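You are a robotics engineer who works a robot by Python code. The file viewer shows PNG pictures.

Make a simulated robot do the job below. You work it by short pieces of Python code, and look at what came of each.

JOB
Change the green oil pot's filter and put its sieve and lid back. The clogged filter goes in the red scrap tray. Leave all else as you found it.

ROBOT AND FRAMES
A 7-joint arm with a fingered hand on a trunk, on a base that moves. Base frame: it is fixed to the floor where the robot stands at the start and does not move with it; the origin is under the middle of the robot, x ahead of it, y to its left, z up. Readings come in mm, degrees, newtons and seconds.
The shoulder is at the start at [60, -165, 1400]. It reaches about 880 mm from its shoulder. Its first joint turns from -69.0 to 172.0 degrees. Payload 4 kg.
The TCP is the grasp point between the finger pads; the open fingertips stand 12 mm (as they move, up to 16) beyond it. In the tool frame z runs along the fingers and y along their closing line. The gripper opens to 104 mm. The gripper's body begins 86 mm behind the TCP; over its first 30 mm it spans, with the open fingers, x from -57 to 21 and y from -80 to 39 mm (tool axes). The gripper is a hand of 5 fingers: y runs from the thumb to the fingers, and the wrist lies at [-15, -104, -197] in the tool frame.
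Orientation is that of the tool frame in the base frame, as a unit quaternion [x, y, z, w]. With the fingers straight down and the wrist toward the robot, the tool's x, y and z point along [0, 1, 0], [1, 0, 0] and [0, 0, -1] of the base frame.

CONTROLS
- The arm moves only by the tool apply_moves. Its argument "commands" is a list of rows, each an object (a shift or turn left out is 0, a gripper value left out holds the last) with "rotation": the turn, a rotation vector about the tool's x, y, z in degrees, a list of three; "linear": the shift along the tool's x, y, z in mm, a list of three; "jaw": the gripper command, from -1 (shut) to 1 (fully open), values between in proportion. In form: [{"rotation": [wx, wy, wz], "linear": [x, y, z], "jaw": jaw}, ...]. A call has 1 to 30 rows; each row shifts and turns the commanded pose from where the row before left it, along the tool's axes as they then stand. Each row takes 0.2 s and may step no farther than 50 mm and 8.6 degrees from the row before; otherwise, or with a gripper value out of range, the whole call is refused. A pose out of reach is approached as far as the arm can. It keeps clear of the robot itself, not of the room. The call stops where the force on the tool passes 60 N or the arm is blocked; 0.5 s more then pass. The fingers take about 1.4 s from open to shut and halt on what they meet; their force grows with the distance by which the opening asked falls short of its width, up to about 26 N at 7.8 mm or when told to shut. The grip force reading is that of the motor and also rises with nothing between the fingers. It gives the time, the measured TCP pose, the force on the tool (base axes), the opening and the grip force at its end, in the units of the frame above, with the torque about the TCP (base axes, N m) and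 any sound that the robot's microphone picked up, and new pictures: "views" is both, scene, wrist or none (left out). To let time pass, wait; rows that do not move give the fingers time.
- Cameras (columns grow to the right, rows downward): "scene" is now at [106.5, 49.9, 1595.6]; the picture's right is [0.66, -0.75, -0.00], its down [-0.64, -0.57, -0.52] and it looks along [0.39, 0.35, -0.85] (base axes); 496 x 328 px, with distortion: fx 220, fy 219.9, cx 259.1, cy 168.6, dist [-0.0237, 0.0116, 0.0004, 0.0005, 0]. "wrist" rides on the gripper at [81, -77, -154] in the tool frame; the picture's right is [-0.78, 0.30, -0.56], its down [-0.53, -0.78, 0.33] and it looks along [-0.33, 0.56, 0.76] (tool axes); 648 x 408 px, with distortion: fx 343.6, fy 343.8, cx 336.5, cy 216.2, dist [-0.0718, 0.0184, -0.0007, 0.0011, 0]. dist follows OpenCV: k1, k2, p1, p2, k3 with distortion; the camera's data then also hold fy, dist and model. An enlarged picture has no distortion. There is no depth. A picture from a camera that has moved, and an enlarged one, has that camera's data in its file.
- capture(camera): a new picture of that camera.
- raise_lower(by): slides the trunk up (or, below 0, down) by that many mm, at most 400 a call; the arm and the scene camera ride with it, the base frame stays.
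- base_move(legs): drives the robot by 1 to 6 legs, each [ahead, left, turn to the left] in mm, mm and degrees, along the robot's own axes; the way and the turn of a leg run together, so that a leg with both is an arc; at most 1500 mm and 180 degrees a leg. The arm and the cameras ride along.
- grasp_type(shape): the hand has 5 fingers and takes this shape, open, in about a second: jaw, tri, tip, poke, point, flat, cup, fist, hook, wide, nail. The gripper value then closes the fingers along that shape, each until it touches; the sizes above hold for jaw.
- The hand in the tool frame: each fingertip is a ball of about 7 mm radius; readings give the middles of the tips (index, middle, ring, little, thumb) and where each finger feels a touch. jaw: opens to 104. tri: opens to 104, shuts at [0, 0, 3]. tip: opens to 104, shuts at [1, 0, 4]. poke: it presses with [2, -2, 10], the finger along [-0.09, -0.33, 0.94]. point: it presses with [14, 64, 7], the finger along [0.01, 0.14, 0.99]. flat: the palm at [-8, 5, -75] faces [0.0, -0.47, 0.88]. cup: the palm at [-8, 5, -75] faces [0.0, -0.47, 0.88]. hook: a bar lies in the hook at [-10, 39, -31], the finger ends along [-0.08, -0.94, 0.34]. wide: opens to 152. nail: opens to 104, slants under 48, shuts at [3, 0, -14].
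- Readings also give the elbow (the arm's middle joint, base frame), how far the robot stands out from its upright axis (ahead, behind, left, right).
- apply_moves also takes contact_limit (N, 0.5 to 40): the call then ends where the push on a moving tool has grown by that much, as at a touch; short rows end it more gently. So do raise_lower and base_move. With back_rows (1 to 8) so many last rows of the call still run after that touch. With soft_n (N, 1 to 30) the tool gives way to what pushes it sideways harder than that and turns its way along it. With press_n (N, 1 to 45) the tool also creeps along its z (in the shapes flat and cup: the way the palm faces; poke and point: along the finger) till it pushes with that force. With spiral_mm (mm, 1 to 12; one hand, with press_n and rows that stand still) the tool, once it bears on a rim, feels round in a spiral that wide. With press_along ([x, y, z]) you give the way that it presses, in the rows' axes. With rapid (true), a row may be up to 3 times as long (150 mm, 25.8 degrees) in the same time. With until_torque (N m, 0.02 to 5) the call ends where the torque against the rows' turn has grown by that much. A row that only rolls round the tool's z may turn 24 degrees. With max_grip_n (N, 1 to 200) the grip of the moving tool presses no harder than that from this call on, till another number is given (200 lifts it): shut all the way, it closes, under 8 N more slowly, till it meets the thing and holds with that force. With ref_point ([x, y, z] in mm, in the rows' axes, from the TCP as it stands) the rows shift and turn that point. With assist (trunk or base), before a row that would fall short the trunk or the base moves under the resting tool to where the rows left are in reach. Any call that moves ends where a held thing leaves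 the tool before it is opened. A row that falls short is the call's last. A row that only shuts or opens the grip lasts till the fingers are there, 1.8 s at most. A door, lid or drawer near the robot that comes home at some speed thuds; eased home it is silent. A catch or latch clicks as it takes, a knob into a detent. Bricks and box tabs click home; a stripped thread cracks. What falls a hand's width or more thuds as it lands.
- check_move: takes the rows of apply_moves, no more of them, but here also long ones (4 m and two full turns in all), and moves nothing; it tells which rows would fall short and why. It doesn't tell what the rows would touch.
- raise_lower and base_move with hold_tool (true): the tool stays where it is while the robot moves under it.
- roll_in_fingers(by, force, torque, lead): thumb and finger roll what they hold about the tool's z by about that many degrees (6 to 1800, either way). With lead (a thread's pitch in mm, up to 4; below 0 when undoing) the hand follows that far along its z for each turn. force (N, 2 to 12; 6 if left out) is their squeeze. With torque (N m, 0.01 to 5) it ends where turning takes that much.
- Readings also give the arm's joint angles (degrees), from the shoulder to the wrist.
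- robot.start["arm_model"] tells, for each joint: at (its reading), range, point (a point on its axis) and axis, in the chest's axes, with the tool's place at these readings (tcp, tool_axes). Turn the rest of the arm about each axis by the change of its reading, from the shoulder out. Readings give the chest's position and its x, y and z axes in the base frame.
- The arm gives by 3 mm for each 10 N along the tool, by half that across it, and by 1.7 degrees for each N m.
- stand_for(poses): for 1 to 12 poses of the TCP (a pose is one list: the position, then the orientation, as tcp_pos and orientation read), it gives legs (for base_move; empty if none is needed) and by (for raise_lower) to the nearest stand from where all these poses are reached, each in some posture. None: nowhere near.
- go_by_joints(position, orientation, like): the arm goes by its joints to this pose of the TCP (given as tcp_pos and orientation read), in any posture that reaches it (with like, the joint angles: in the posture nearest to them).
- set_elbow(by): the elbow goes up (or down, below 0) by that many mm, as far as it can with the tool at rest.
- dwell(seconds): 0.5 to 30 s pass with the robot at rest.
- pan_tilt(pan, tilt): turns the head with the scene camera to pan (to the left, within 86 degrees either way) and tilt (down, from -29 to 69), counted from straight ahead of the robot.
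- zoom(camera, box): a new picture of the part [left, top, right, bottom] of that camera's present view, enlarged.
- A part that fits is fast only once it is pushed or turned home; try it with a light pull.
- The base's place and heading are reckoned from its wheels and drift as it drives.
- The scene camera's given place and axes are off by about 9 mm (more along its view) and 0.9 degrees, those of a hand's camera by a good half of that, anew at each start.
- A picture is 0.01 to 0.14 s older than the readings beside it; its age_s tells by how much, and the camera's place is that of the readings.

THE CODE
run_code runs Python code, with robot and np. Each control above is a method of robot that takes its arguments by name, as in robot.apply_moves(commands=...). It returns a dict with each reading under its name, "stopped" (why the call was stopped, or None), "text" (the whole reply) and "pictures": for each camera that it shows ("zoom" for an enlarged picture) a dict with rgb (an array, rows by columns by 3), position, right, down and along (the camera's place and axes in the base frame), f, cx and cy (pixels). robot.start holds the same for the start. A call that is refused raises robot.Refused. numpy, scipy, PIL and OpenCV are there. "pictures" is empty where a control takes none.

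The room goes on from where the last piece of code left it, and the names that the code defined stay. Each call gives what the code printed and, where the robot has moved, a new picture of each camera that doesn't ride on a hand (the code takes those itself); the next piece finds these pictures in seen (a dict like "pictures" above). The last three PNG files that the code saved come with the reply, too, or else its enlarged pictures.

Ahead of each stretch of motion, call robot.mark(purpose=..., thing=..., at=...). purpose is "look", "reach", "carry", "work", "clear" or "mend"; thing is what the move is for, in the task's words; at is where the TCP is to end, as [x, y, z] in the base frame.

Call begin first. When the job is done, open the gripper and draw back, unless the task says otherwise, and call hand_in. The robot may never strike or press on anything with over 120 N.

Request:
begin()

```text
The code runs in /workdir/runs/start0.
clock: 0.0
tcp_pos: [207.6, 231.9, 979.4]
orientation: [0.708, 0.707, 0.001, 0.0]
ft_force: [0.9, -0.3, 0.5]
moment: [0.01, 0.0, 0.01]
gripper_width: 103.6
grasp_force: 0.1
shape: jaw
fingertips: [[5.1, 58.2, 3.5], [-11.0, 59.0, 3.9], [-27.9, 58.9, -0.1], [-43.6, 57.0, -18.8], [-0.6, -59.5, 1.9]]
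joint angles: [-2.5, -11.1, -80.9, 102.1, 138.3, 101.8, -112.1]
elbow: [51.2, -79.3, 1070.0]
trunk travel left (down, up): [-895.0, 15.0]
robot x, y, heading: [-2.4, 0.8, 0.1]
stands out: [284.0, 240.0, 266.0, 240.0]
chest position: [0.3, -0.1, 1399.7]
chest axes: [[1.0, 0.0, -0.0003], [0.0, 1.0, -0.0001], [0.0003, 0.0001, 1.0]]
head pan, tilt: [41.6, 58.6]
at 0 s; pictures: scene
```

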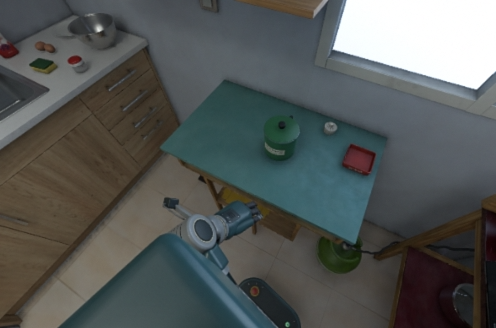

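```python
import numpy as np
from PIL import Image
print(robot.start.keys())
print(robot.start["arm_model"])
p=robot.start["pictures"]["scene"]
print({k:v for k,v in p.items() if k!='rgb'})
z=robot.zoom(camera="scene", box=[240,95,400,200])
print(z["text"])
Image.fromarray(z["pictures"]["zoom"]["rgb"]).save("z1.png")
z=robot.zoom(camera="scene", box=[250,105,320,170])
Image.fromarray(z["pictures"]["zoom"]["rgb"]).save("z2.png")
z=robot.zoom(camera="scene", box=[310,105,390,185])
Image.fromarray(z["pictures"]["zoom"]["rgb"]).save("z3.png")
```

```text
dict_keys(['stopped', 'text', 'clock', 'tcp_pos', 'orientation', 'ft_force', 'moment', 'gripper_width', 'grasp_force', 'shape', 'fingertips', 'joint angles', 'elbow', 'trunk travel left (down, up)', 'robot x, y, heading', 'stands out', 'chest position', 'chest axes', 'head pan, tilt', 'pictures', 'arm_model'])
{'at': [-2.47, -11.15, -80.9, 102.1, 138.28, 101.81, -112.14], 'range': [[-66.0, 170.0], [-23.0, 147.0], [-147.0, 147.0], [2.0, 144.0], [-164.0, 164.0], [-115.0, 115.0], [-172.0, 172.0]], 'point': [[59.6, -95.1, -0.1], [59.6, -165.1, -0.1], [55.3, -145.4, -100.1], [48.6, -80.0, -329.7], [66.0, 20.7, -308.6], [103.3, 218.0, -224.8], [136.4, 218.0, -268.7]], 'axis': [[0.0, -1.0, -0.0001], [-0.9991, 0.0, 0.0428], [-0.042, 0.1934, -0.9802], [0.9852, -0.1551, -0.0728], [0.1713, 0.9067, 0.3854], [-0.7396, 0.3768, -0.5577], [0.6021, -0.0001, -0.7984]], 'slides': [False, False, False, False, False, False, False], 'tcp': [207.8, 233.0, -422.0], 'tool_axes': [[0.0, 1.0, -0.0001], [1.0, 0.0, 0.0003], [0.0003, -0.0001, -1.0]]}
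{'position': array([ 106.5,   49.9, 1595.6]), 'right': array([ 6.637e-01, -7.480e-01, -2.000e-04]), 'down': array([-0.6383, -0.5663, -0.5215]), 'along': array([ 0.39  ,  0.3462, -0.8533]), 'f': 220.0, 'cx': 259.1, 'cy': 168.6, 'fy': 219.9, 'dist': array([-0.0237,  0.0116,  0.0004,  0.0005,  0.    ]), 'model': 'radial', 'age_s': 0.03}
3.06 times; it has an f, cx and cy of its own
at 0 s; pictures: z1.png, z2.png, z3.png
```

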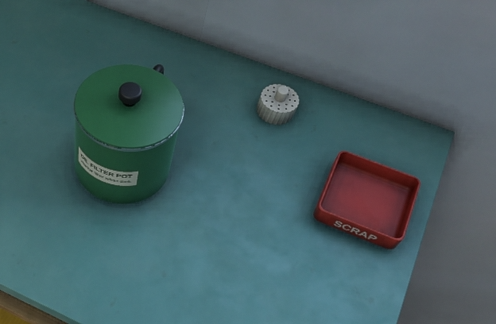

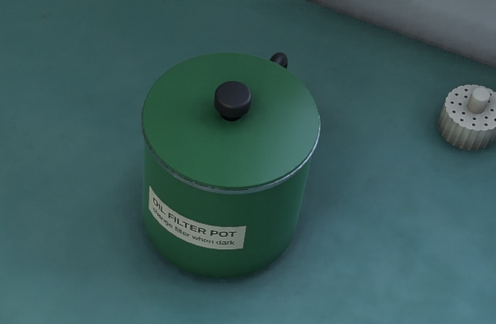

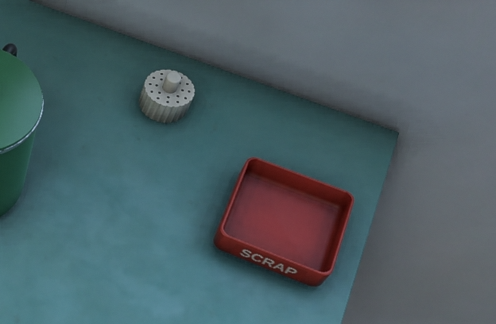

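```python
import cv2
from scipy.spatial.transform import Rotation as R
w=robot.capture(camera="wrist")
print(w["text"])
W0=w["pictures"]["wrist"]
print({k:v for k,v in W0.items() if k!='rgb'})
Image.fromarray(W0["rgb"]).resize((1296,816),Image.LANCZOS).save("w0.png")
s=robot.capture(camera="scene")
S0=s["pictures"]["scene"]
Image.fromarray(S0["rgb"]).resize((1488,984),Image.LANCZOS).save("s0.png")
```

```text
taken
{'position': array([ 130.4,  314.8, 1133.3]), 'right': array([ 0.2953, -0.7766,  0.5565]), 'down': array([-0.7768, -0.5343, -0.3334]), 'along': array([ 0.5562, -0.3339, -0.761 ]), 'f': 343.6, 'cx': 336.5, 'cy': 216.2, 'fy': 343.8, 'dist': array([-0.0718,  0.0184, -0.0007,  0.0011,  0.    ]), 'model': 'radial', 'age_s': 0.044}
at 0 s; pictures: w0.png, s0.png
```

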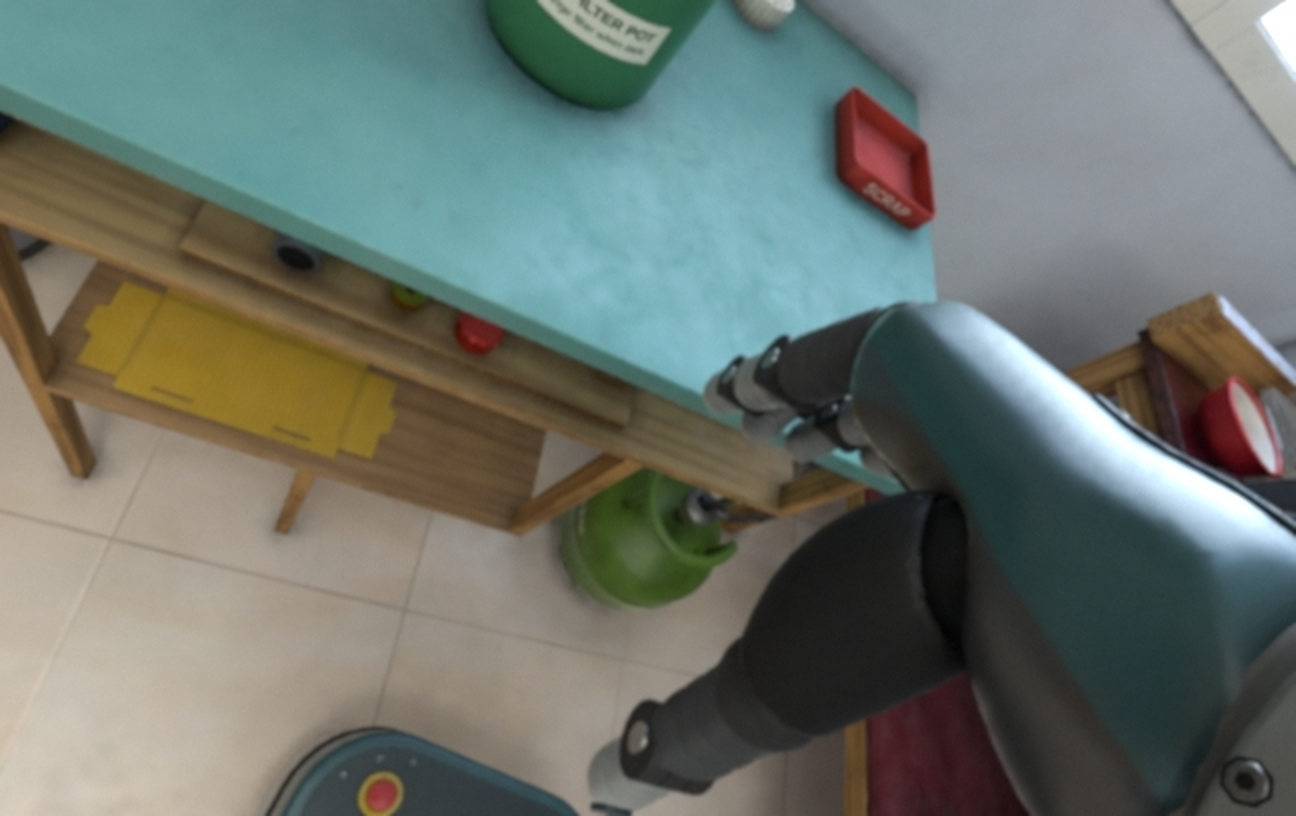

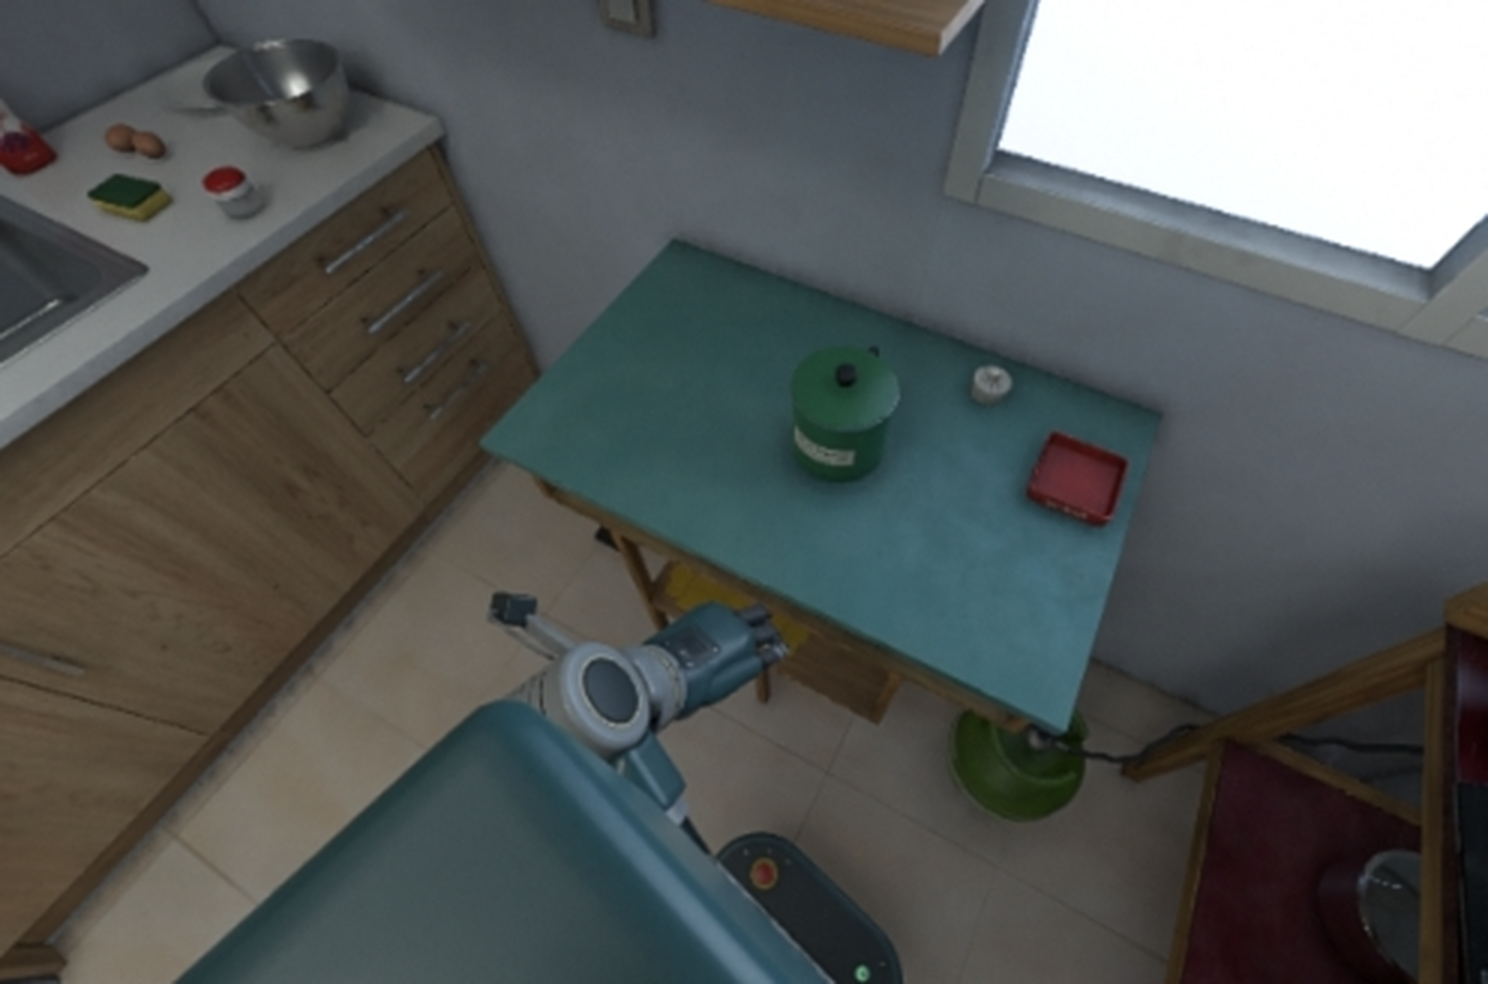

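```python
def ray(p,u,v):
    f=p['f']; fy=p.get('fy',f)
    if 'dist' in p and p['dist'] is not None and np.any(np.array(p['dist'])!=0):
        K=np.array([[f,0,p['cx']],[0,fy,p['cy']],[0,0,1]])
        xy=cv2.undistortPoints(np.array([[[u,v]]],float),K,np.array(p['dist'],float))[0,0]
    else:
        xy=[(u-p['cx'])/f,(v-p['cy'])/fy]
    d=xy[0]*np.array(p['right'])+xy[1]*np.array(p['down'])+np.array(p['along'])
    return np.array(p['position'],float), d/np.linalg.norm(d)
def onz(p,u,v,z):
    o,d=ray(p,u,v); return o+d*(z-o[2])/d[2]
def tri(obs):
    A=np.zeros((3,3));b=np.zeros(3);rs=[]
    for p,u,v in obs:
        o,d=ray(p,u,v); M=np.eye(3)-np.outer(d,d); A+=M;b+=M@o; rs.append((o,M))
    x=np.linalg.solve(A,b)
    return x,[round(float(np.linalg.norm(M@(x-o))),1) for o,M in rs]
def proj(p,X):
    X=np.atleast_2d(np.array(X,float))-np.array(p['position'])
    c=np.stack([X@p['right'],X@p['down'],X@p['along']],1)
    f=p['f']; fy=p.get('fy',f)
    K=np.array([[f,0,p['cx']],[0,fy,p['cy']],[0,0,1]])
    d=np.array(p['dist'],float) if p.get('dist') is not None else np.zeros(5)
    return cv2.projectPoints(c,np.zeros(3),np.zeros(3),K,d)[0][:,0,:]
def zoom(cam,box,name=None,scale=2):
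    z=robot.zoom(camera=cam,box=box)["pictures"]["zoom"]
    if name:
        im=Image.fromarray(z["rgb"]); im.resize((im.width*scale,im.height*scale),Image.LANCZOS).save(name)
    return z
np.set_printoptions(precision=1,suppress=True)
ZA=zoom("scene",[310,105,400,185],"a.png")
ZB=zoom("wrist",[350,0,490,130],"b.png")
for z in (ZA,ZB): print({k:(v if k!='rgb' else v.shape) for k,v in z.items()})
```

```text
{'position': array([ 106.5,   49.9, 1595.6]), 'right': array([ 0.7, -0.7, -0. ]), 'down': array([-0.6, -0.6, -0.5]), 'along': array([ 0.4,  0.3, -0.9]), 'f': 883.9, 'cx': -139.9, 'cy': 258.0, 'age_s': 0.03, 'rgb': (324, 496, 3)}
{'position': array([ 130.4,  314.8, 1133.3]), 'right': array([ 0.3, -0.8,  0.6]), 'down': array([-0.8, -0.5, -0.3]), 'along': array([ 0.6, -0.3, -0.8]), 'f': 1025.5, 'cx': 66.5, 'cy': 668.8, 'age_s': 0.044, 'rgb': (411, 648, 3)}
at 0 s; pictures: a.png, b.png
```

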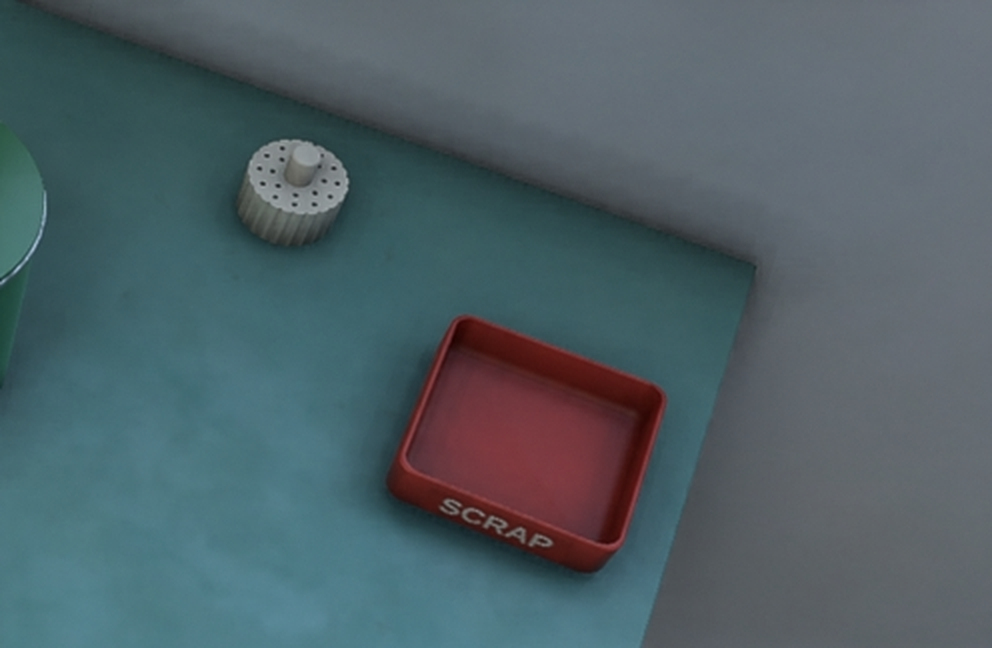

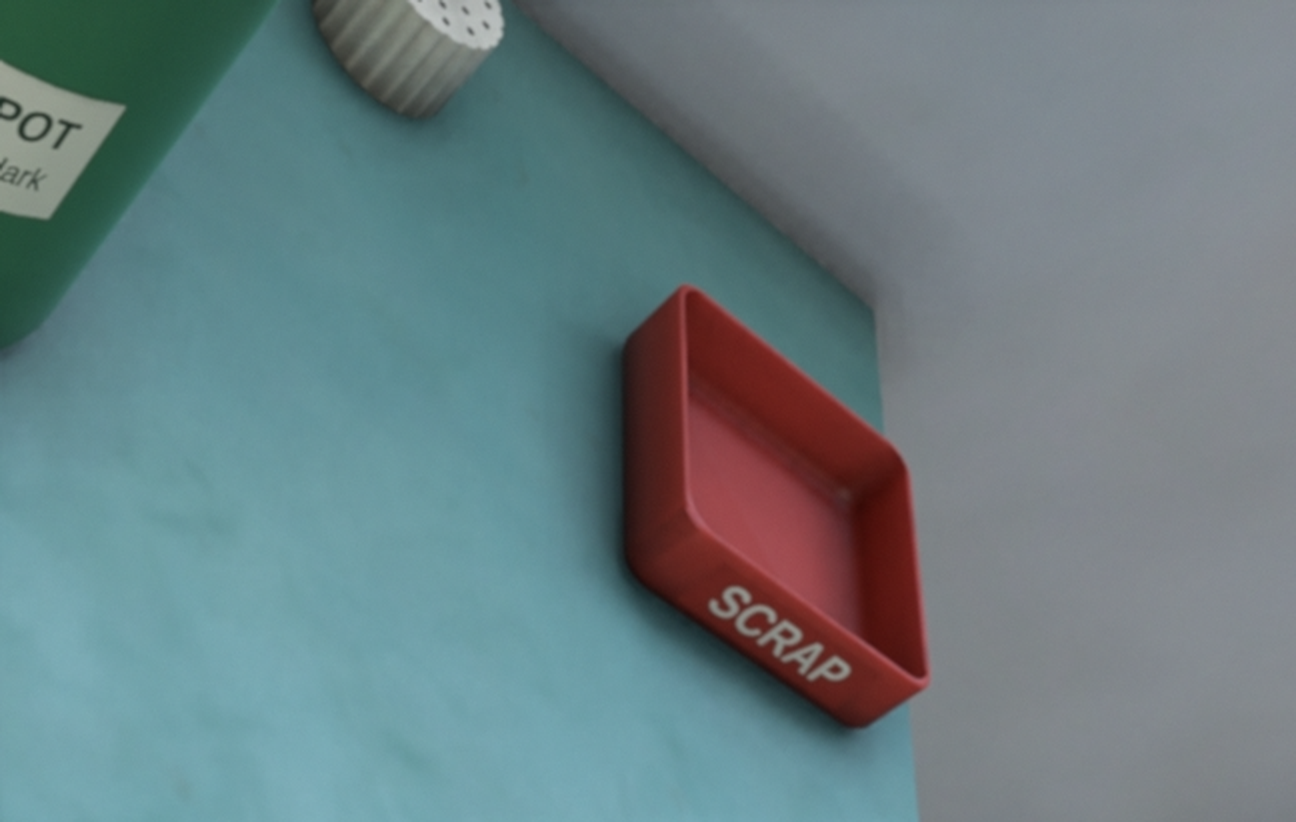

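```python
pairs={'tablecorner':((756,265),(873,308)),'trayBL':((461,317),(687,286)),'trayBR':((664,392),(903,456)),'trayFR':((617,549),(927,685)),'trayFL':((402,465),(692,518)),'S':((450,507),(729,604)),'P':((541,542),(832,671))}
for k,(a,b) in pairs.items():
    print(k,tri([(ZA,a[0]/2,a[1]/2),(ZB,b[0]/2,b[1]/2)]))
print('FR corner',tri([(S0,1063/3,730/3),(W0,915/2,487/2)]))
ZP=zoom("scene",[250,105,320,170],"a.png")
ZQ=zoom("wrist",[230,0,380,70],"b.png")
```

```text
tablecorner (array([972.7,  38.2, 819. ]), [0.1, 0.1])
trayBL (array([802. , 140.2, 848.1]), [0.6, 0.6])
trayBR (array([829.6,  37.9, 847.5]), [0.4, 0.4])
trayFR (array([726.8,  12.3, 847.3]), [0.6, 0.6])
trayFL (array([699. , 115.7, 847.7]), [0.3, 0.3])
S (array([703. ,  85.7, 834.7]), [0.3, 0.3])
P (array([714.4,  41.7, 835.8]), [0.2, 0.2])
FR corner (array([482.5, -82.9, 775.2]), [10.1, 10.1])
at 0 s; pictures: a.png, b.png
```

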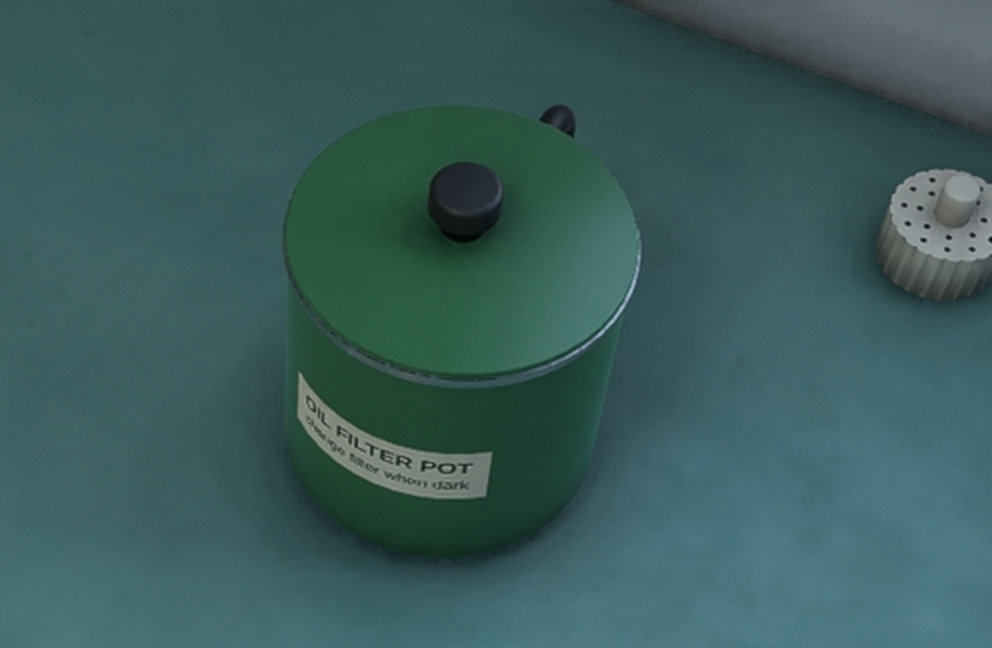

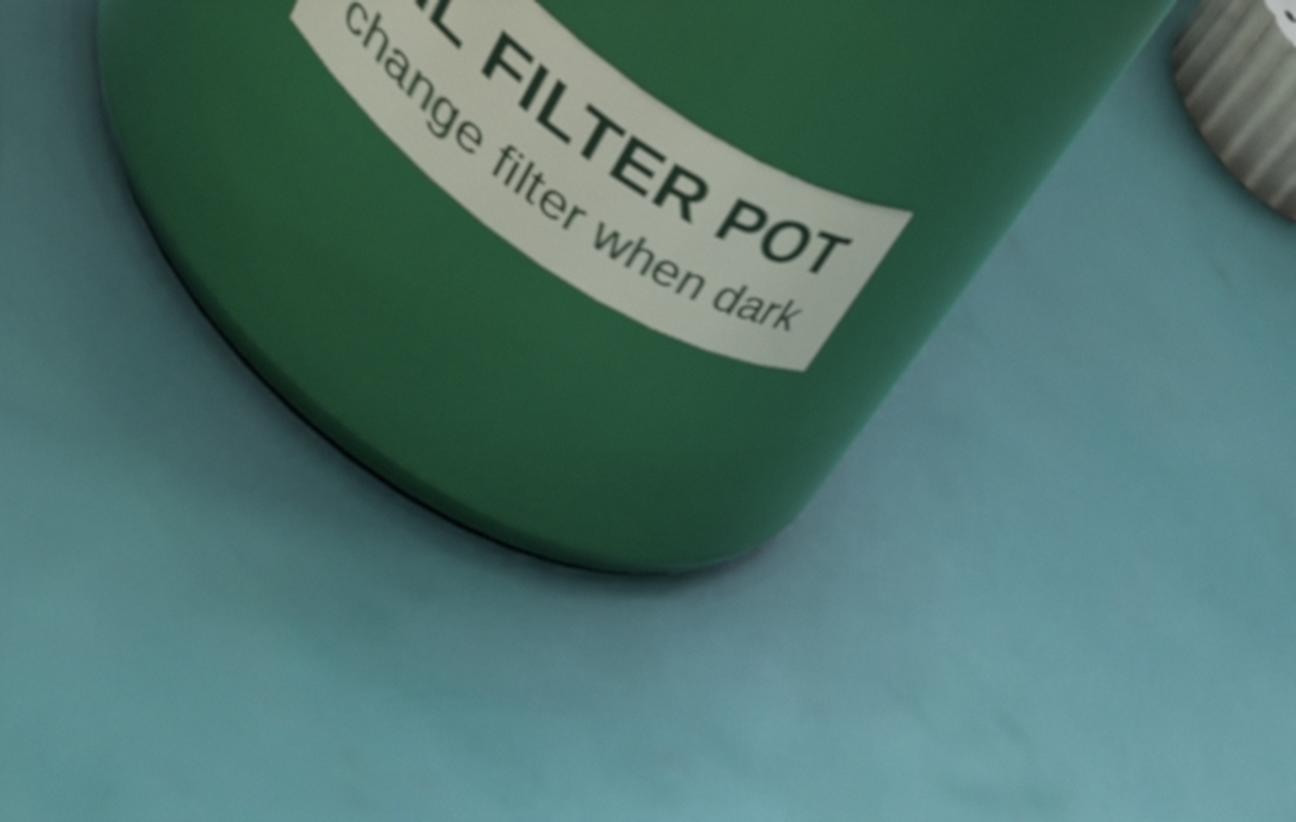

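```python
for k,(a,b) in {'labTR':((492,452),(913,212)),'labBR':((486,497),(806,371)),'labBL':((297,418),(291,17))}.items():
    print(k,tri([(ZP,a[0]/2,a[1]/2),(ZQ,b[0]/2,b[1]/2)]))
def fitcirc(P):
    P=np.array(P)[:,:2]; A=np.c_[2*P,np.ones(len(P))]; s=np.linalg.lstsq(A,(P**2).sum(1),rcond=None)[0]
    r=np.sqrt(s[2]+s[0]**2+s[1]**2); return s[:2],round(r,1),round(float(np.std(np.linalg.norm(P-s[:2],axis=1))),2)
for zz in (820,825):
    print('bottom wrist',zz,fitcirc([onz(ZQ,u/2,v/2,zz) for u,v in [(135,200),(200,310),(300,415),(400,490),(500,545),(600,571),(700,570),(760,545)]]))
    print('bottom scene',zz,fitcirc([onz(ZP,u/2,v/2,zz) for u,v in [(295,480),(330,520),(380,547),(440,557),(500,547),(550,520),(585,475)]]))
for zz in (930,940,950,960,970):
    print('lid',zz,fitcirc([onz(ZP,u/2,v/2,zz) for u,v in [(286,240),(310,168),(380,118),(460,105),(540,122),(610,175),(638,245),(610,320),(540,364),(460,376),(380,359),(312,310)]]), onz(ZP,466/2,187/2,zz+30))
for k,(u,v) in {'TL':(676,240),'TR':(1162,413),'FR':(1063,730),'FL':(481,443)}.items(): print(k,onz(S0,u/3,v/3,820))
for zz in (845,850,855): print('filter top',zz,fitcirc([onz(ZA,u/2,v/2,zz) for u,v in [(247,175),(262,148),(296,139),(332,152),(349,183),(334,207),(298,215),(262,202)]]), onz(ZA,306/2,155/2,zz+20))
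print(fitcirc([onz(ZA,u/2,v/2,820) for u,v in [(238,205),(250,230),(270,242),(292,246),(315,240),(333,222)]]))
```

```text
labTR (array([551.8, 311.3, 901.9]), [1.0, 1.0])
labBR (array([551.8, 310.7, 871.9]), [0.9, 0.9])
labBL (array([530.8, 392.8, 872.6]), [1.5, 1.5])
bottom wrist 820 (array([597.1, 363.6]), np.float64(64.9), 0.28)
bottom scene 820 (array([599.3, 370.8]), np.float64(68.9), 0.26)
bottom wrist 825 (array([589.6, 362.8]), np.float64(63.8), 0.27)
bottom scene 825 (array([596.1, 368.7]), np.float64(68.5), 0.26)
lid 930 (array([610.9, 377.6]), np.float64(71.3), 0.63) [608.9 376.8 960. ]
lid 940 (array([603.3, 372.7]), np.float64(70.2), 0.62) [601.  371.7 970. ]
lid 950 (array([595.7, 367.7]), np.float64(69.2), 0.61) [593.1 366.5 980. ]
lid 960 (array([588.1, 362.8]), np.float64(68.1), 0.6) [585.2 361.4 990. ]
lid 970 (array([580.5, 357.9]), np.float64(67.0), 0.59) [ 577.2  356.3 1000. ]
TL [766.  884.3 820. ]
TR [972.   37.7 820. ]
FR [452.9 -80.  820. ]
FL [252.9 762.5 820. ]
filter top 845 (array([833.2, 259.7]), np.float64(28.6), 0.73) [830.7 259.2 865. ]
filter top 850 (array([828.4, 258.3]), np.float64(28.4), 0.73) [825.7 257.8 870. ]
filter top 855 (array([823.5, 256.9]), np.float64(28.2), 0.72) [820.7 256.4 875. ]
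(array([831.1, 258.7]), np.float64(27.1), 0.4)
at 0 s; pictures: none, as the robot has not moved
```

```python
from scipy.optimize import least_squares
AM=robot.start['arm_model']
q0=np.array(AM['at']); PT=np.array(AM['point']); AX=np.array(AM['axis']); RG=np.array(AM['range'])
T0=np.array(AM['tcp']); R0=np.array(AM['tool_axes']).T
def fk(q,pts=False):
    Rm=np.eye(3); t=np.zeros(3); out=[]
    for i in range(7):
        Ri=R.from_rotvec(AX[i]/np.linalg.norm(AX[i])*np.radians(q[i]-q0[i])).as_matrix()
        out.append(Rm@PT[i]+t)
        t=Rm@(PT[i]-Ri@PT[i])+t; Rm=Rm@Ri
    if pts: return Rm@T0+t,Rm@R0,out
    return Rm@T0+t,Rm@R0
def Rdown(yaw):
    return R.from_euler('z',yaw,degrees=True).as_matrix()@np.array([[0,1,0],[1,0,0],[0,0,-1.]]).T
def quat(Rm): return R.from_matrix(Rm).as_quat()
def ik(p,Rm,qi):
    mid=RG.mean(1); half=(RG[:,1]-RG[:,0])/2
    def f(q):
        a,b=fk(q); return np.r_[(a-p),R.from_matrix(b.T@Rm).as_rotvec()*300,((q-mid)/half)**3*3]
    s=least_squares(f,qi,bounds=(RG[:,0],RG[:,1]))
    return s.x,np.linalg.norm(s.fun[:6])
print('leg foot',tri([(S0,765/3,702/3),(W0,285/2,530/2)]))
print('shelf FR',tri([(S0,878/3,720/3),(W0,515/2,532/2)]))
print('estop',tri([(S0,764/3,873/3),(W0,381/2,795/2)]))
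tg={'pot':(597,367,975),'potin':(597,367,890),'potup':(597,367,1060),'filter':(831,259,860),'filterup':(831,259,1000),'tray':(764,77,865)}
for yaw in (15,35):
    poses=[list(v)+list(quat(Rdown(yaw))) for v in tg.values()]
    print(robot.stand_for(poses=poses)['text'])
U=np.array([.973,.231]);V=np.array([-.231,.973])
for (u,v,h,zc) in [(130,250,13.4,1300),(130,250,13.4,1400),(130,200,30,1300),(130,200,30,1400),(110,200,40,1330)]:
    c=np.r_[U*u+V*v,zc]; Rb=R.from_euler('z',h,degrees=True).as_matrix()
    print((u,v,h,zc),c)
    for yaw in (20,40):
      for k,t in tg.items():
        q,e=ik(Rb.T@(np.array(t)-c),Rb.T@Rdown(yaw),np.array([30,20,-40,70,110,50,-60.]))
        print('   ',yaw,k,q.round(0),round(e,1))
```

```text
leg foot (array([403.1, 353.1,  -1.6]), [0.2, 0.2])
shelf FR (array([464. , 109.5, 301.4]), [1.5, 1.5])
estop (array([130.7, 102.3, 243.8]), [1.6, 1.6])
legs: [[225.0, 150.0, 0.0]]
by: -200.0
legs: [[225.0, 150.0, 0.0]]
by: -200.0
(130, 250, 13.4, 1300) [  68.7  273.3 1300. ]
    20 pot [  16.  -10.  -16.  110.  164.   92. -172.] 29.5
    20 potin [  10.  -10.  -14.  102.  164.   77. -172.] 25.8
    20 potup [  26.  -12.  -17.  114.  164.  106. -172.] 33.7
    20 filter [ 56.  23. -56.  44.  48. -43.  12.] 0.0
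    20 filterup [ 67.  32. -63.  61.  54. -57.  21.] 0.0
    20 tray [ 38.  48. -44.  69.  58. -44.   3.] 0.0
    40 pot [ 106.   31. -147.  103.  164.   15.  -41.] 85.9
    40 potin [  96.   27. -147.   98.  164.   22.  -43.] 63.4
    40 potup [ 75.  43. -79. 113.  54. -68.  46.] 0.0
    40 filter [ 57.  19. -48.  32.  68. -45. -30.] 0.0
    40 filterup [ 66.  31. -57.  54.  69. -57. -12.] 0.0
    40 tray [ 37.  43. -32.  59.  73. -52. -36.] 0.0
(130, 250, 13.4, 1400) [  68.7  273.3 1400. ]
    20 pot [   9.  -10.  -14.  100.  164.   74. -172.] 25.1
    20 potin [   6.  -10.  -11.   88.  164.   59. -172.] 20.7
    20 potup [  15.  -10.  -16.  109.  164.   89. -172.] 28.9
    20 filter [ 57.   7. -51.   7.  64. -24. -17.] 10.7
    20 filterup [ 57.  26. -57.  51.  48. -48.  15.] 0.0
    20 tray [ 33.  35. -33.  49.  57. -36. -14.] 0.0
    40 pot [  94.   26. -147.   96.  164.   22.  -43.] 59.5
    40 potin [  83.   20. -147.   85.  164.   24.  -42.] 38.5
    40 potup [ 104.   30. -147.  103.  164.   16.  -42.] 82.0
    40 filter [ 57.   9. -39.   7.  76. -32. -55.] 25.2
    40 filterup [ 58.  24. -51.  41.  66. -49. -23.] 0.0
    40 tray [ 37.  29. -18.  36.  68. -48. -58.] 0.0
(130, 200, 30, 1300) [  80.3  224.6 1300. ]
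    20 pot [  14.   -7.   -4.  117.  164.   94. -172.] 12.1
    20 potin [   6.   -9.   -1.  109.  164.   79. -172.] 10.1
    20 potup [  25.   -6.   -6.  121.  164.  110. -172.] 15.0
    20 filter [ 44.  42. -49.  62.  42. -47.  28.] 0.0
    20 filterup [ 61.  54. -62.  77.  53. -58.  35.] 0.0
    20 tray [  93.   67. -147.   78.  164.    5.  -47.] 30.9
    40 pot [ 102.   52. -147.  114.  164.   32.  -50.] 104.9
    40 potin [  93.   44. -147.  106.  164.   33.  -46.] 74.1
    40 potup [ 110.   57. -147.  119.  164.   28.  -52.] 140.7
    40 filter [ 43.  41. -40.  56.  61. -45. -10.] 0.0
    40 filterup [ 58.  53. -55.  71.  68. -55.   2.] 0.0
    40 tray [  9.  58. -12.  75.  73. -46. -22.] 0.0
(130, 200, 30, 1400) [  80.3  224.6 1400. ]
    20 pot [   5.   -9.   -1.  107.  164.   76. -172.] 9.7
    20 potin [   2.  -10.    3.   95.  164.   60. -172.] 7.2
    20 potup [  12.   -7.   -3.  116.  164.   91. -172.] 11.7
    20 filter [ 41.  31. -45.  40.  41. -33.  18.] 0.0
    20 filterup [ 48.  46. -53.  68.  44. -50.  31.] 0.0
    20 tray [  76.   56. -144.   66.  147.    9.  -22.] 0.2
    40 pot [  92.   43. -147.  105.  164.   33.  -45.] 69.3
    40 potin [  82.   34. -147.   93.  164.   33.  -40.] 45.0
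    40 potup [ 100.   50. -147.  113.  164.   32.  -50.] 99.1
    40 filter [ 43.  26. -28.  30.  62. -36. -35.] 0.0
    40 filterup [ 46.  45. -45.  62.  62. -48.  -5.] 0.0
    40 tray [ 12.  41.  -3.  58.  67. -45. -42.] 0.0
(110, 200, 40, 1330) [  60.8  220.  1330. ]
    20 pot [  10.   -5.    8.  117.  164.   89. -172.] 19.8
    20 potin [   4.   -7.   11.  107.  164.   73. -172.] 17.4
    20 potup [  20.   -2.    5.  122.  164.  105. -172.] 22.8
    20 filter [ 35.  49. -40.  58.  44. -41.  27.] 0.0
    20 filterup [ 49.  64. -54.  75.  54. -53.  34.] 0.0
    20 tray [  89.   75. -147.   75.  164.    5.  -45.] 11.7
    40 pot [  98.   64. -147.  114.  164.   35.  -54.] 92.8
    40 potin [  90.   54. -147.  104.  164.   34.  -47.] 59.8
    40 potup [ 105.   71. -147.  122.  164.   37.  -60.] 131.9
    40 filter [ 32.  44. -23.  50.  61. -44. -19.] 0.0
    40 filterup [ 45.  62. -43.  69.  70. -51.  -1.] 0.0
    40 tray [ -4.  48.  16.  69.  67. -52. -34.] 0.0
at 0 s; pictures: scene
```

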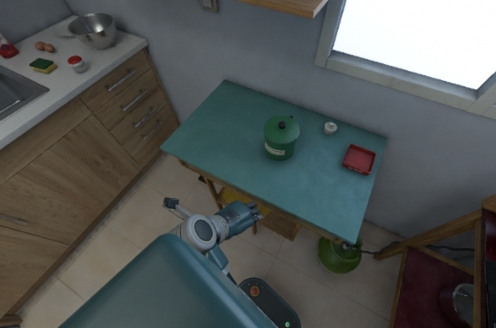

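```python
print([onz(S0,u/3,v/3,244) for u,v in [(720,855),(765,833),(810,850),(860,900),(895,945),(902,980)]])
tg['lidspot']=tuple(np.r_[U*600+V*380,850]); tg['sievespot']=tuple(np.r_[U*560+V*40,860])
for (u,v,h,zc) in [(160,220,13.4,1400),(150,200,25,1400),(150,170,35,1400),(150,200,25,1330)]:
    c=np.r_[U*u+V*v,zc]; Rb=R.from_euler('z',h,degrees=True).as_matrix()
    print((u,v,h,zc),c)
    for yaw in (25,45):
      for k,t in tg.items():
        q,e=ik(Rb.T@(np.array(t)-c),Rb.T@Rdown(yaw),np.array([40,30,-50,70,50,-50,10.]))
        print('   ',yaw,k,q.round(0),round(e,1),(Rb@fk(q,True)[2][3]+c).round())
```

```text
[array([ 97.3, 181.7, 244. ]), array([178.7, 144.8, 244. ]), array([212.4,  64.4, 244. ]), array([210.4, -52.7, 244. ]), array([ 197.4, -138.9,  244. ]), array([ 165.3, -177. ,  244. ])]
(160, 220, 13.4, 1400) [ 104.9  251.  1400. ]
    25 pot [ 41.  31. -70. 105.  17. -71.  59.] 0.0 [ 435.   -3. 1177.]
    25 potin [ 28.  25. -62.  93.   8. -61.  52.] 0.0 [ 382.   17. 1124.]
    25 potup [ 61.  35. -82. 113.  30. -76.  69.] 0.0 [ 490.  -11. 1262.]
    25 filter [ 50.  15. -58.  30.  54. -29.  -0.] 0.0 [ 474.   95. 1196.]
    25 filterup [ 54.  29. -58.  62.  47. -50.  18.] 0.0 [ 483.   16. 1231.]
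    25 tray [ 28.  39. -36.  61.  56. -36. -10.] 0.0 [ 385.  -65. 1168.]
    25 lidspot [ 28.   4. -75.  79.  -6. -66.  68.] 0.0 [ 361.  138. 1101.]
    25 sievespot [  6.  53. -52. 108.   6. -43.  55.] 0.0 [ 297. -142. 1185.]
    45 pot [ 39.  34. -66. 103.  29. -59.  34.] 0.0 [ 428.  -20. 1179.]
    45 potin [ 29.  28. -60.  91.  23. -50.  26.] 0.0 [ 388.    1. 1134.]
    45 potup [ 55.  38. -74. 112.  39. -65.  42.] 0.0 [ 473.  -32. 1246.]
    45 filter [ 55.   8. -32.   8.  70. -36. -59.] 4.3 [ 489.  138. 1222.]
    45 filterup [ 55.  28. -53.  54.  66. -50. -18.] 0.0 [ 487.   24. 1232.]
    45 tray [ 29.  34. -23.  51.  70. -48. -52.] 0.0 [ 396.  -36. 1158.]
    45 lidspot [ 29.   8. -75.  81.   5. -54.  46.] 0.0 [ 375.  114. 1107.]
    45 sievespot [  9.  56. -53. 104.  28. -31.  23.] 0.0 [ 307. -151. 1200.]
(150, 200, 25, 1400) [  99.7  229.2 1400. ]
    25 pot [ 38.  40. -67. 109.  17. -72.  66.] 0.0 [ 468.   -8. 1191.]
    25 potin [ 22.  32. -54.  96.   6. -62.  57.] 0.0 [ 406.    8. 1129.]
    25 potup [ 59.  46. -80. 117.  30. -77.  74.] 0.0 [ 517.  -11. 1272.]
    25 filter [ 42.  28. -48.  43.  45. -33.  10.] 0.0 [ 482.   63. 1182.]
    25 filterup [ 49.  42. -54.  69.  46. -50.  25.] 0.0 [ 501.   -6. 1236.]
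    25 tray [ 18.  52. -34.  68.  57. -30.   3.] 0.0 [ 408.  -96. 1195.]
    25 lidspot [ 27.  10. -69.  81.  -6. -68.  71.] 0.0 [ 385.  135. 1101.]
    25 sievespot [  0.  61. -52. 110.  -3. -44.  74.] 0.0 [ 358. -151. 1220.]
    45 pot [ 36.  43. -62. 107.  28. -59.  42.] 0.0 [ 460.  -29. 1195.]
    45 potin [ 24.  36. -54.  95.  21. -50.  34.] 0.0 [ 417.  -10. 1144.]
    45 potup [ 52.  49. -70. 116.  37. -65.  48.] 0.0 [ 500.  -36. 1259.]
    45 filter [ 44.  24. -33.  31.  66. -38. -41.] 0.0 [ 486.   88. 1183.]
    45 filterup [ 48.  41. -47.  63.  65. -49. -12.] 0.0 [ 500.    1. 1231.]
    45 tray [ 16.  40.  -9.  59.  70. -47. -47.] 0.0 [ 397.  -54. 1153.]
    45 lidspot [ 28.  15. -69.  83.   3. -56.  52.] 0.0 [ 400.  111. 1109.]
    45 sievespot [  5.  65. -56. 107.   9. -27.  53.] 0.0 [ 373. -158. 1243.]
(150, 170, 35, 1400) [ 106.7  200.1 1400. ]
    25 pot [ 35.  47. -64. 112.  16. -74.  74.] 0.0 [ 507.  -10. 1204.]
    25 potin [ 17.  36. -47. 100.   4. -65.  62.] 0.0 [ 434.    0. 1131.]
    25 potup [ 57.  53. -78. 121.  29. -79.  81.] 0.0 [ 552.   -7. 1283.]
    25 filter [ 33.  38. -41.  53.  39. -35.  21.] 0.0 [ 498.   32. 1176.]
    25 filterup [ 43.  54. -52.  77.  45. -49.  34.] 0.0 [ 528.  -31. 1251.]
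    25 tray [ 13.  66. -47.  75.  47. -19.  34.] 0.0 [ 463. -124. 1255.]
    25 lidspot [ 25.  13. -63.  83.  -8. -71.  74.] 0.0 [ 406.  134. 1099.]
    25 sievespot [ -5.  65. -52. 114. -10. -48.  90.] 0.0 [ 421. -150. 1242.]
    45 pot [ 31.  51. -59. 111.  24. -59.  51.] 0.0 [ 500.  -34. 1210.]
    45 potin [ 20.  42. -51.  99.  17. -51.  44.] 0.0 [ 456.  -21. 1156.]
    45 potup [ 48.  57. -68. 120.  35. -65.  55.] 0.0 [ 535.  -38. 1273.]
    45 filter [ 33.  33. -26.  45.  61. -38. -28.] 0.0 [ 493.   50. 1167.]
    45 filterup [ 40.  52. -43.  71.  64. -47.  -3.] 0.0 [ 523.  -28. 1241.]
    45 tray [  0.  42.   5.  67.  68. -46. -42.] 0.0 [ 400.  -76. 1149.]
    45 lidspot [ 26.  19. -64.  85.   1. -58.  57.] 0.0 [ 427.  109. 1109.]
    45 sievespot [ -2.  70. -56. 111.  -9. -31.  78.] 0.0 [ 437. -154. 1269.]
(150, 200, 25, 1330) [  99.7  229.2 1330. ]
    25 pot [ 55.  45. -78. 116.  27. -76.  73.] 0.0 [ 511.  -11. 1188.]
    25 potin [ 35.  39. -64. 107.  15. -70.  64.] 0.0 [ 456.   -6. 1108.]
    25 potup [ 76.  47. -87. 121.  42. -79.  78.] 0.0 [ 539.  -10. 1270.]
    25 filter [ 43.  36. -48.  59.  42. -43.  19.] 0.0 [ 487.   22. 1130.]
    25 filterup [ 57.  48. -60.  76.  52. -56.  28.] 0.0 [ 515.  -24. 1208.]
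    25 tray [ 21.  62. -39.  80.  57. -34.  14.] 0.0 [ 415. -130. 1175.]
    25 lidspot [ 31.  13. -69.  93.  -1. -79.  70.] 0.0 [ 410.  130. 1046.]
    25 sievespot [  4.  69. -52. 123.   4. -50.  75.] 0.0 [ 375. -169. 1196.]
    45 pot [ 49.  48. -69. 115.  36. -64.  47.] 0.0 [ 494.  -36. 1178.]
    45 potin [ 33.  42. -60. 105.  26. -57.  40.] 0.0 [ 452.  -26. 1114.]
    45 potup [ 67.  52. -76. 120.  47. -68.  51.] 0.0 [ 521.  -38. 1245.]
    45 filter [ 43.  33. -40.  51.  63. -44. -22.] 0.0 [ 488.   34. 1128.]
    45 filterup [ 56.  47. -54.  70.  68. -54.  -5.] 0.0 [ 513.  -20. 1201.]
    45 tray [ 15.  51. -16.  72.  74. -48. -34.] 0.0 [ 401. -102. 1125.]
    45 lidspot [ 33.  18. -70.  95.   9. -66.  53.] 0.0 [ 430.  103. 1059.]
    45 sievespot [  7.  74. -55. 119.  15. -32.  53.] 0.0 [ 383. -176. 1222.]
at 0 s; pictures: none, as the robot has not moved
```

```python
th=np.radians(25); A=np.array([[np.sin(th),-(1-np.cos(th))],[1-np.cos(th),np.sin(th)]])/th
al=np.linalg.solve(A,[102,228]); print(al)
robot.mark(purpose="reach",thing="lid of the green oil pot",at=[597,367,965])
r=robot.base_move(legs=[[float(al[0]),float(al[1]),25]])
print(r['text'])
r=robot.pan_tilt(pan=-15,tilt=52)
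print(r['text'])
S1=r['pictures']['scene']
Image.fromarray(S1["rgb"]).resize((1488,984),Image.LANCZOS).save("s1.png")
```

```text
[150.1 202.1]
clock: 2.3
tcp_pos: [198.0, 526.1, 977.2]
orientation: [0.538, 0.843, 0.0, 0.0]
ft_force: [0.8, 0.1, 1.1]
moment: [0.01, -0.06, 0.04]
gripper_width: 103.6
grasp_force: 0.2
shape: jaw
fingertips: [[5.1, 58.2, 3.5], [-11.0, 59.0, 3.9], [-27.9, 58.9, -0.1], [-43.6, 57.0, -18.8], [-0.6, -59.5, 1.9]]
joint angles: [-2.5, -11.2, -80.9, 102.1, 138.3, 101.8, -112.1]
elbow: [188.8, 177.2, 1071.6]
trunk travel left (down, up): [-895.0, 15.0]
robot x, y, heading: [107.0, 229.2, 25.3]
stands out: [285.0, 240.0, 267.0, 240.0]
chest position: [107.3, 227.2, 1400.8]
chest axes: [[0.9061, 0.4231, -0.0005], [-0.4231, 0.9061, -0.0004], [0.0003, 0.0006, 1.0]]
head pan, tilt: [41.6, 58.6]
clock: 4.0
tcp_pos: [198.0, 525.9, 977.3]
orientation: [0.538, 0.843, 0.0, 0.0]
ft_force: [0.6, -0.8, 0.0]
moment: [-0.01, -0.01, 0.0]
gripper_width: 103.6
grasp_force: 0.0
shape: jaw
fingertips: [[5.1, 58.2, 3.5], [-11.0, 59.0, 3.9], [-27.9, 58.9, -0.1], [-43.6, 57.0, -18.8], [-0.6, -59.5, 1.9]]
joint angles: [-2.5, -11.1, -80.9, 102.1, 138.3, 101.8, -112.1]
elbow: [186.1, 174.7, 1069.9]
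trunk travel left (down, up): [-895.0, 15.0]
robot x, y, heading: [107.2, 229.5, 25.3]
stands out: [284.0, 240.0, 266.0, 240.0]
chest position: [107.3, 226.9, 1400.8]
chest axes: [[0.906, 0.4232, -0.0003], [-0.4232, 0.906, 0.0], [0.0003, 0.0002, 1.0]]
head pan, tilt: [-15.0, 52.1]
at 4 s; pictures: scene, s1.png
```

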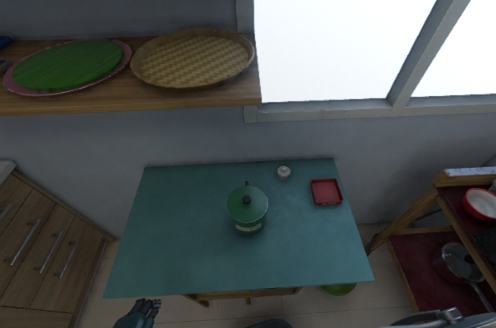

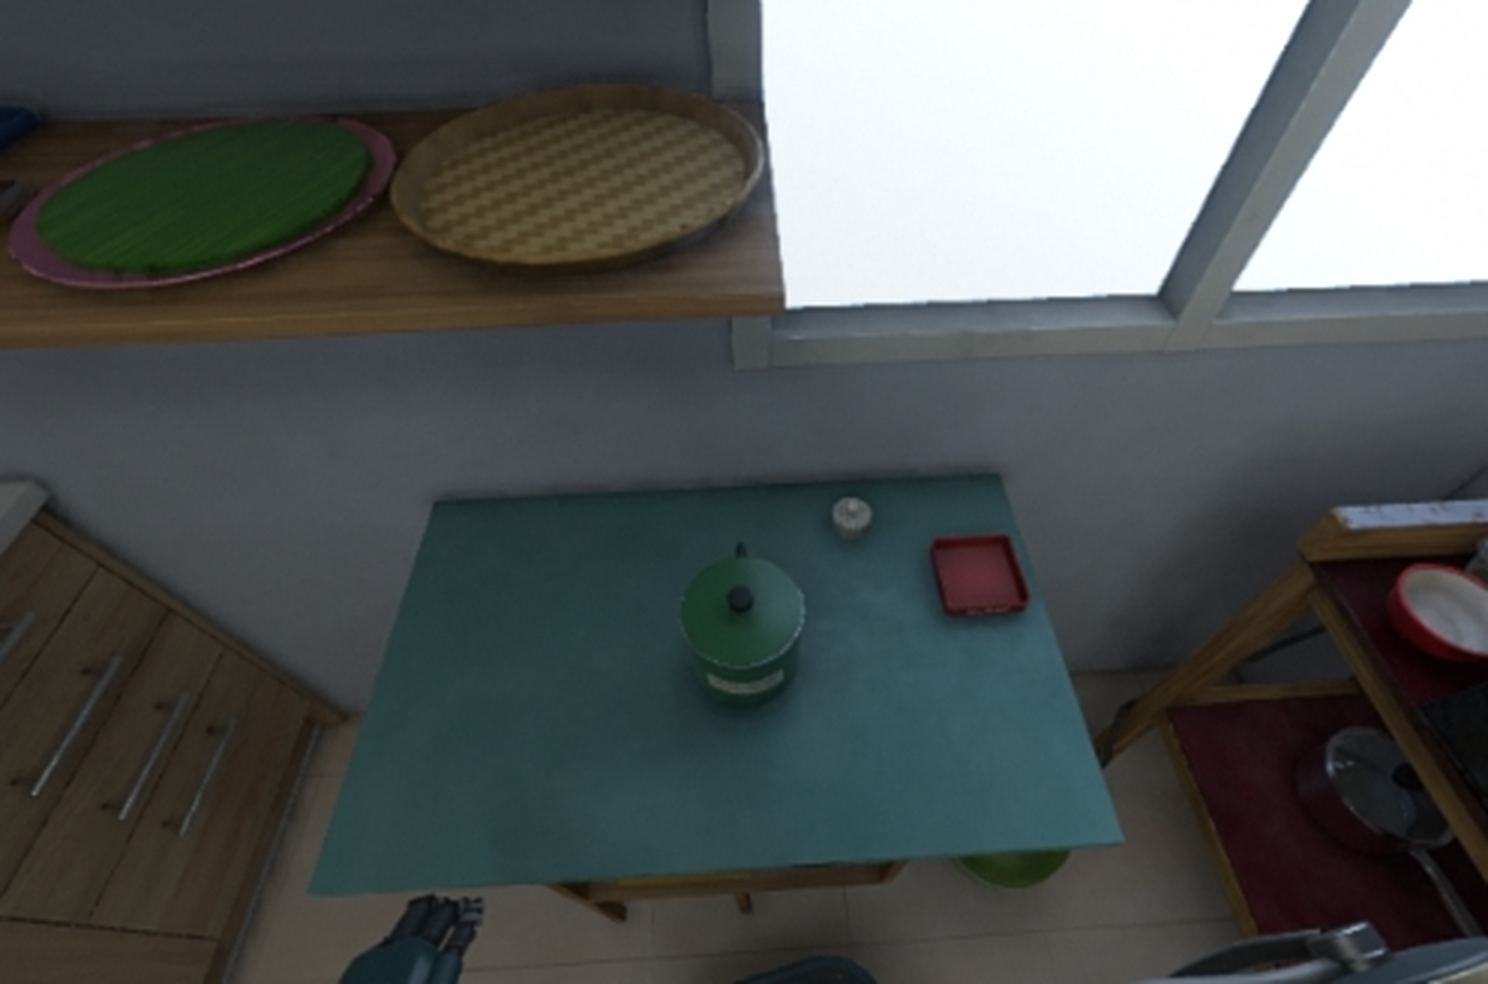

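```python
print(S1['position'])
print('shelf corner',tri([(S0,940/3,53/3),(S1,785/3,312/3)]))
for k,a,b in [('TL',(676,240),(436,502)),('TR',(1162,413),(1000,474)),('FR',(1063,730),(1124,841)),('FL',(481,443),(310,891))]:
    print(k,tri([(S0,a[0]/3,a[1]/3),(S1,b[0]/3,b[1]/3)]),onz(S1,b[0]/3,b[1]/3,820))
ZP1=zoom("scene",[210,177,290,240],"a.png")
ZF1=zoom("scene",[270,155,352,210],"b.png")
W1=robot.capture(camera="wrist")['pictures']['wrist']
Image.fromarray(W1["rgb"]).resize((1296,816),Image.LANCZOS).save("w1.png")
```

```text
[ 234.7  262.9 1604.5]
shelf corner (array([ 582.5,  317.1, 1356.4]), [4.6, 4.6])
TL (array([742. , 861.9, 842.8]), [5.0, 5.0]) [752.5 882.2 820. ]
TR (array([945.9,  39.5, 839. ]), [3.6, 3.6]) [959.   36.2 820. ]
FR (array([444.7, -76.5, 834.8]), [1.7, 1.7]) [447.2 -81.8 820. ]
FL (array([249.7, 753.1, 831.4]), [1.3, 1.3]) [248.8 761.2 820. ]
at 4 s; pictures: a.png, b.png, w1.png
```

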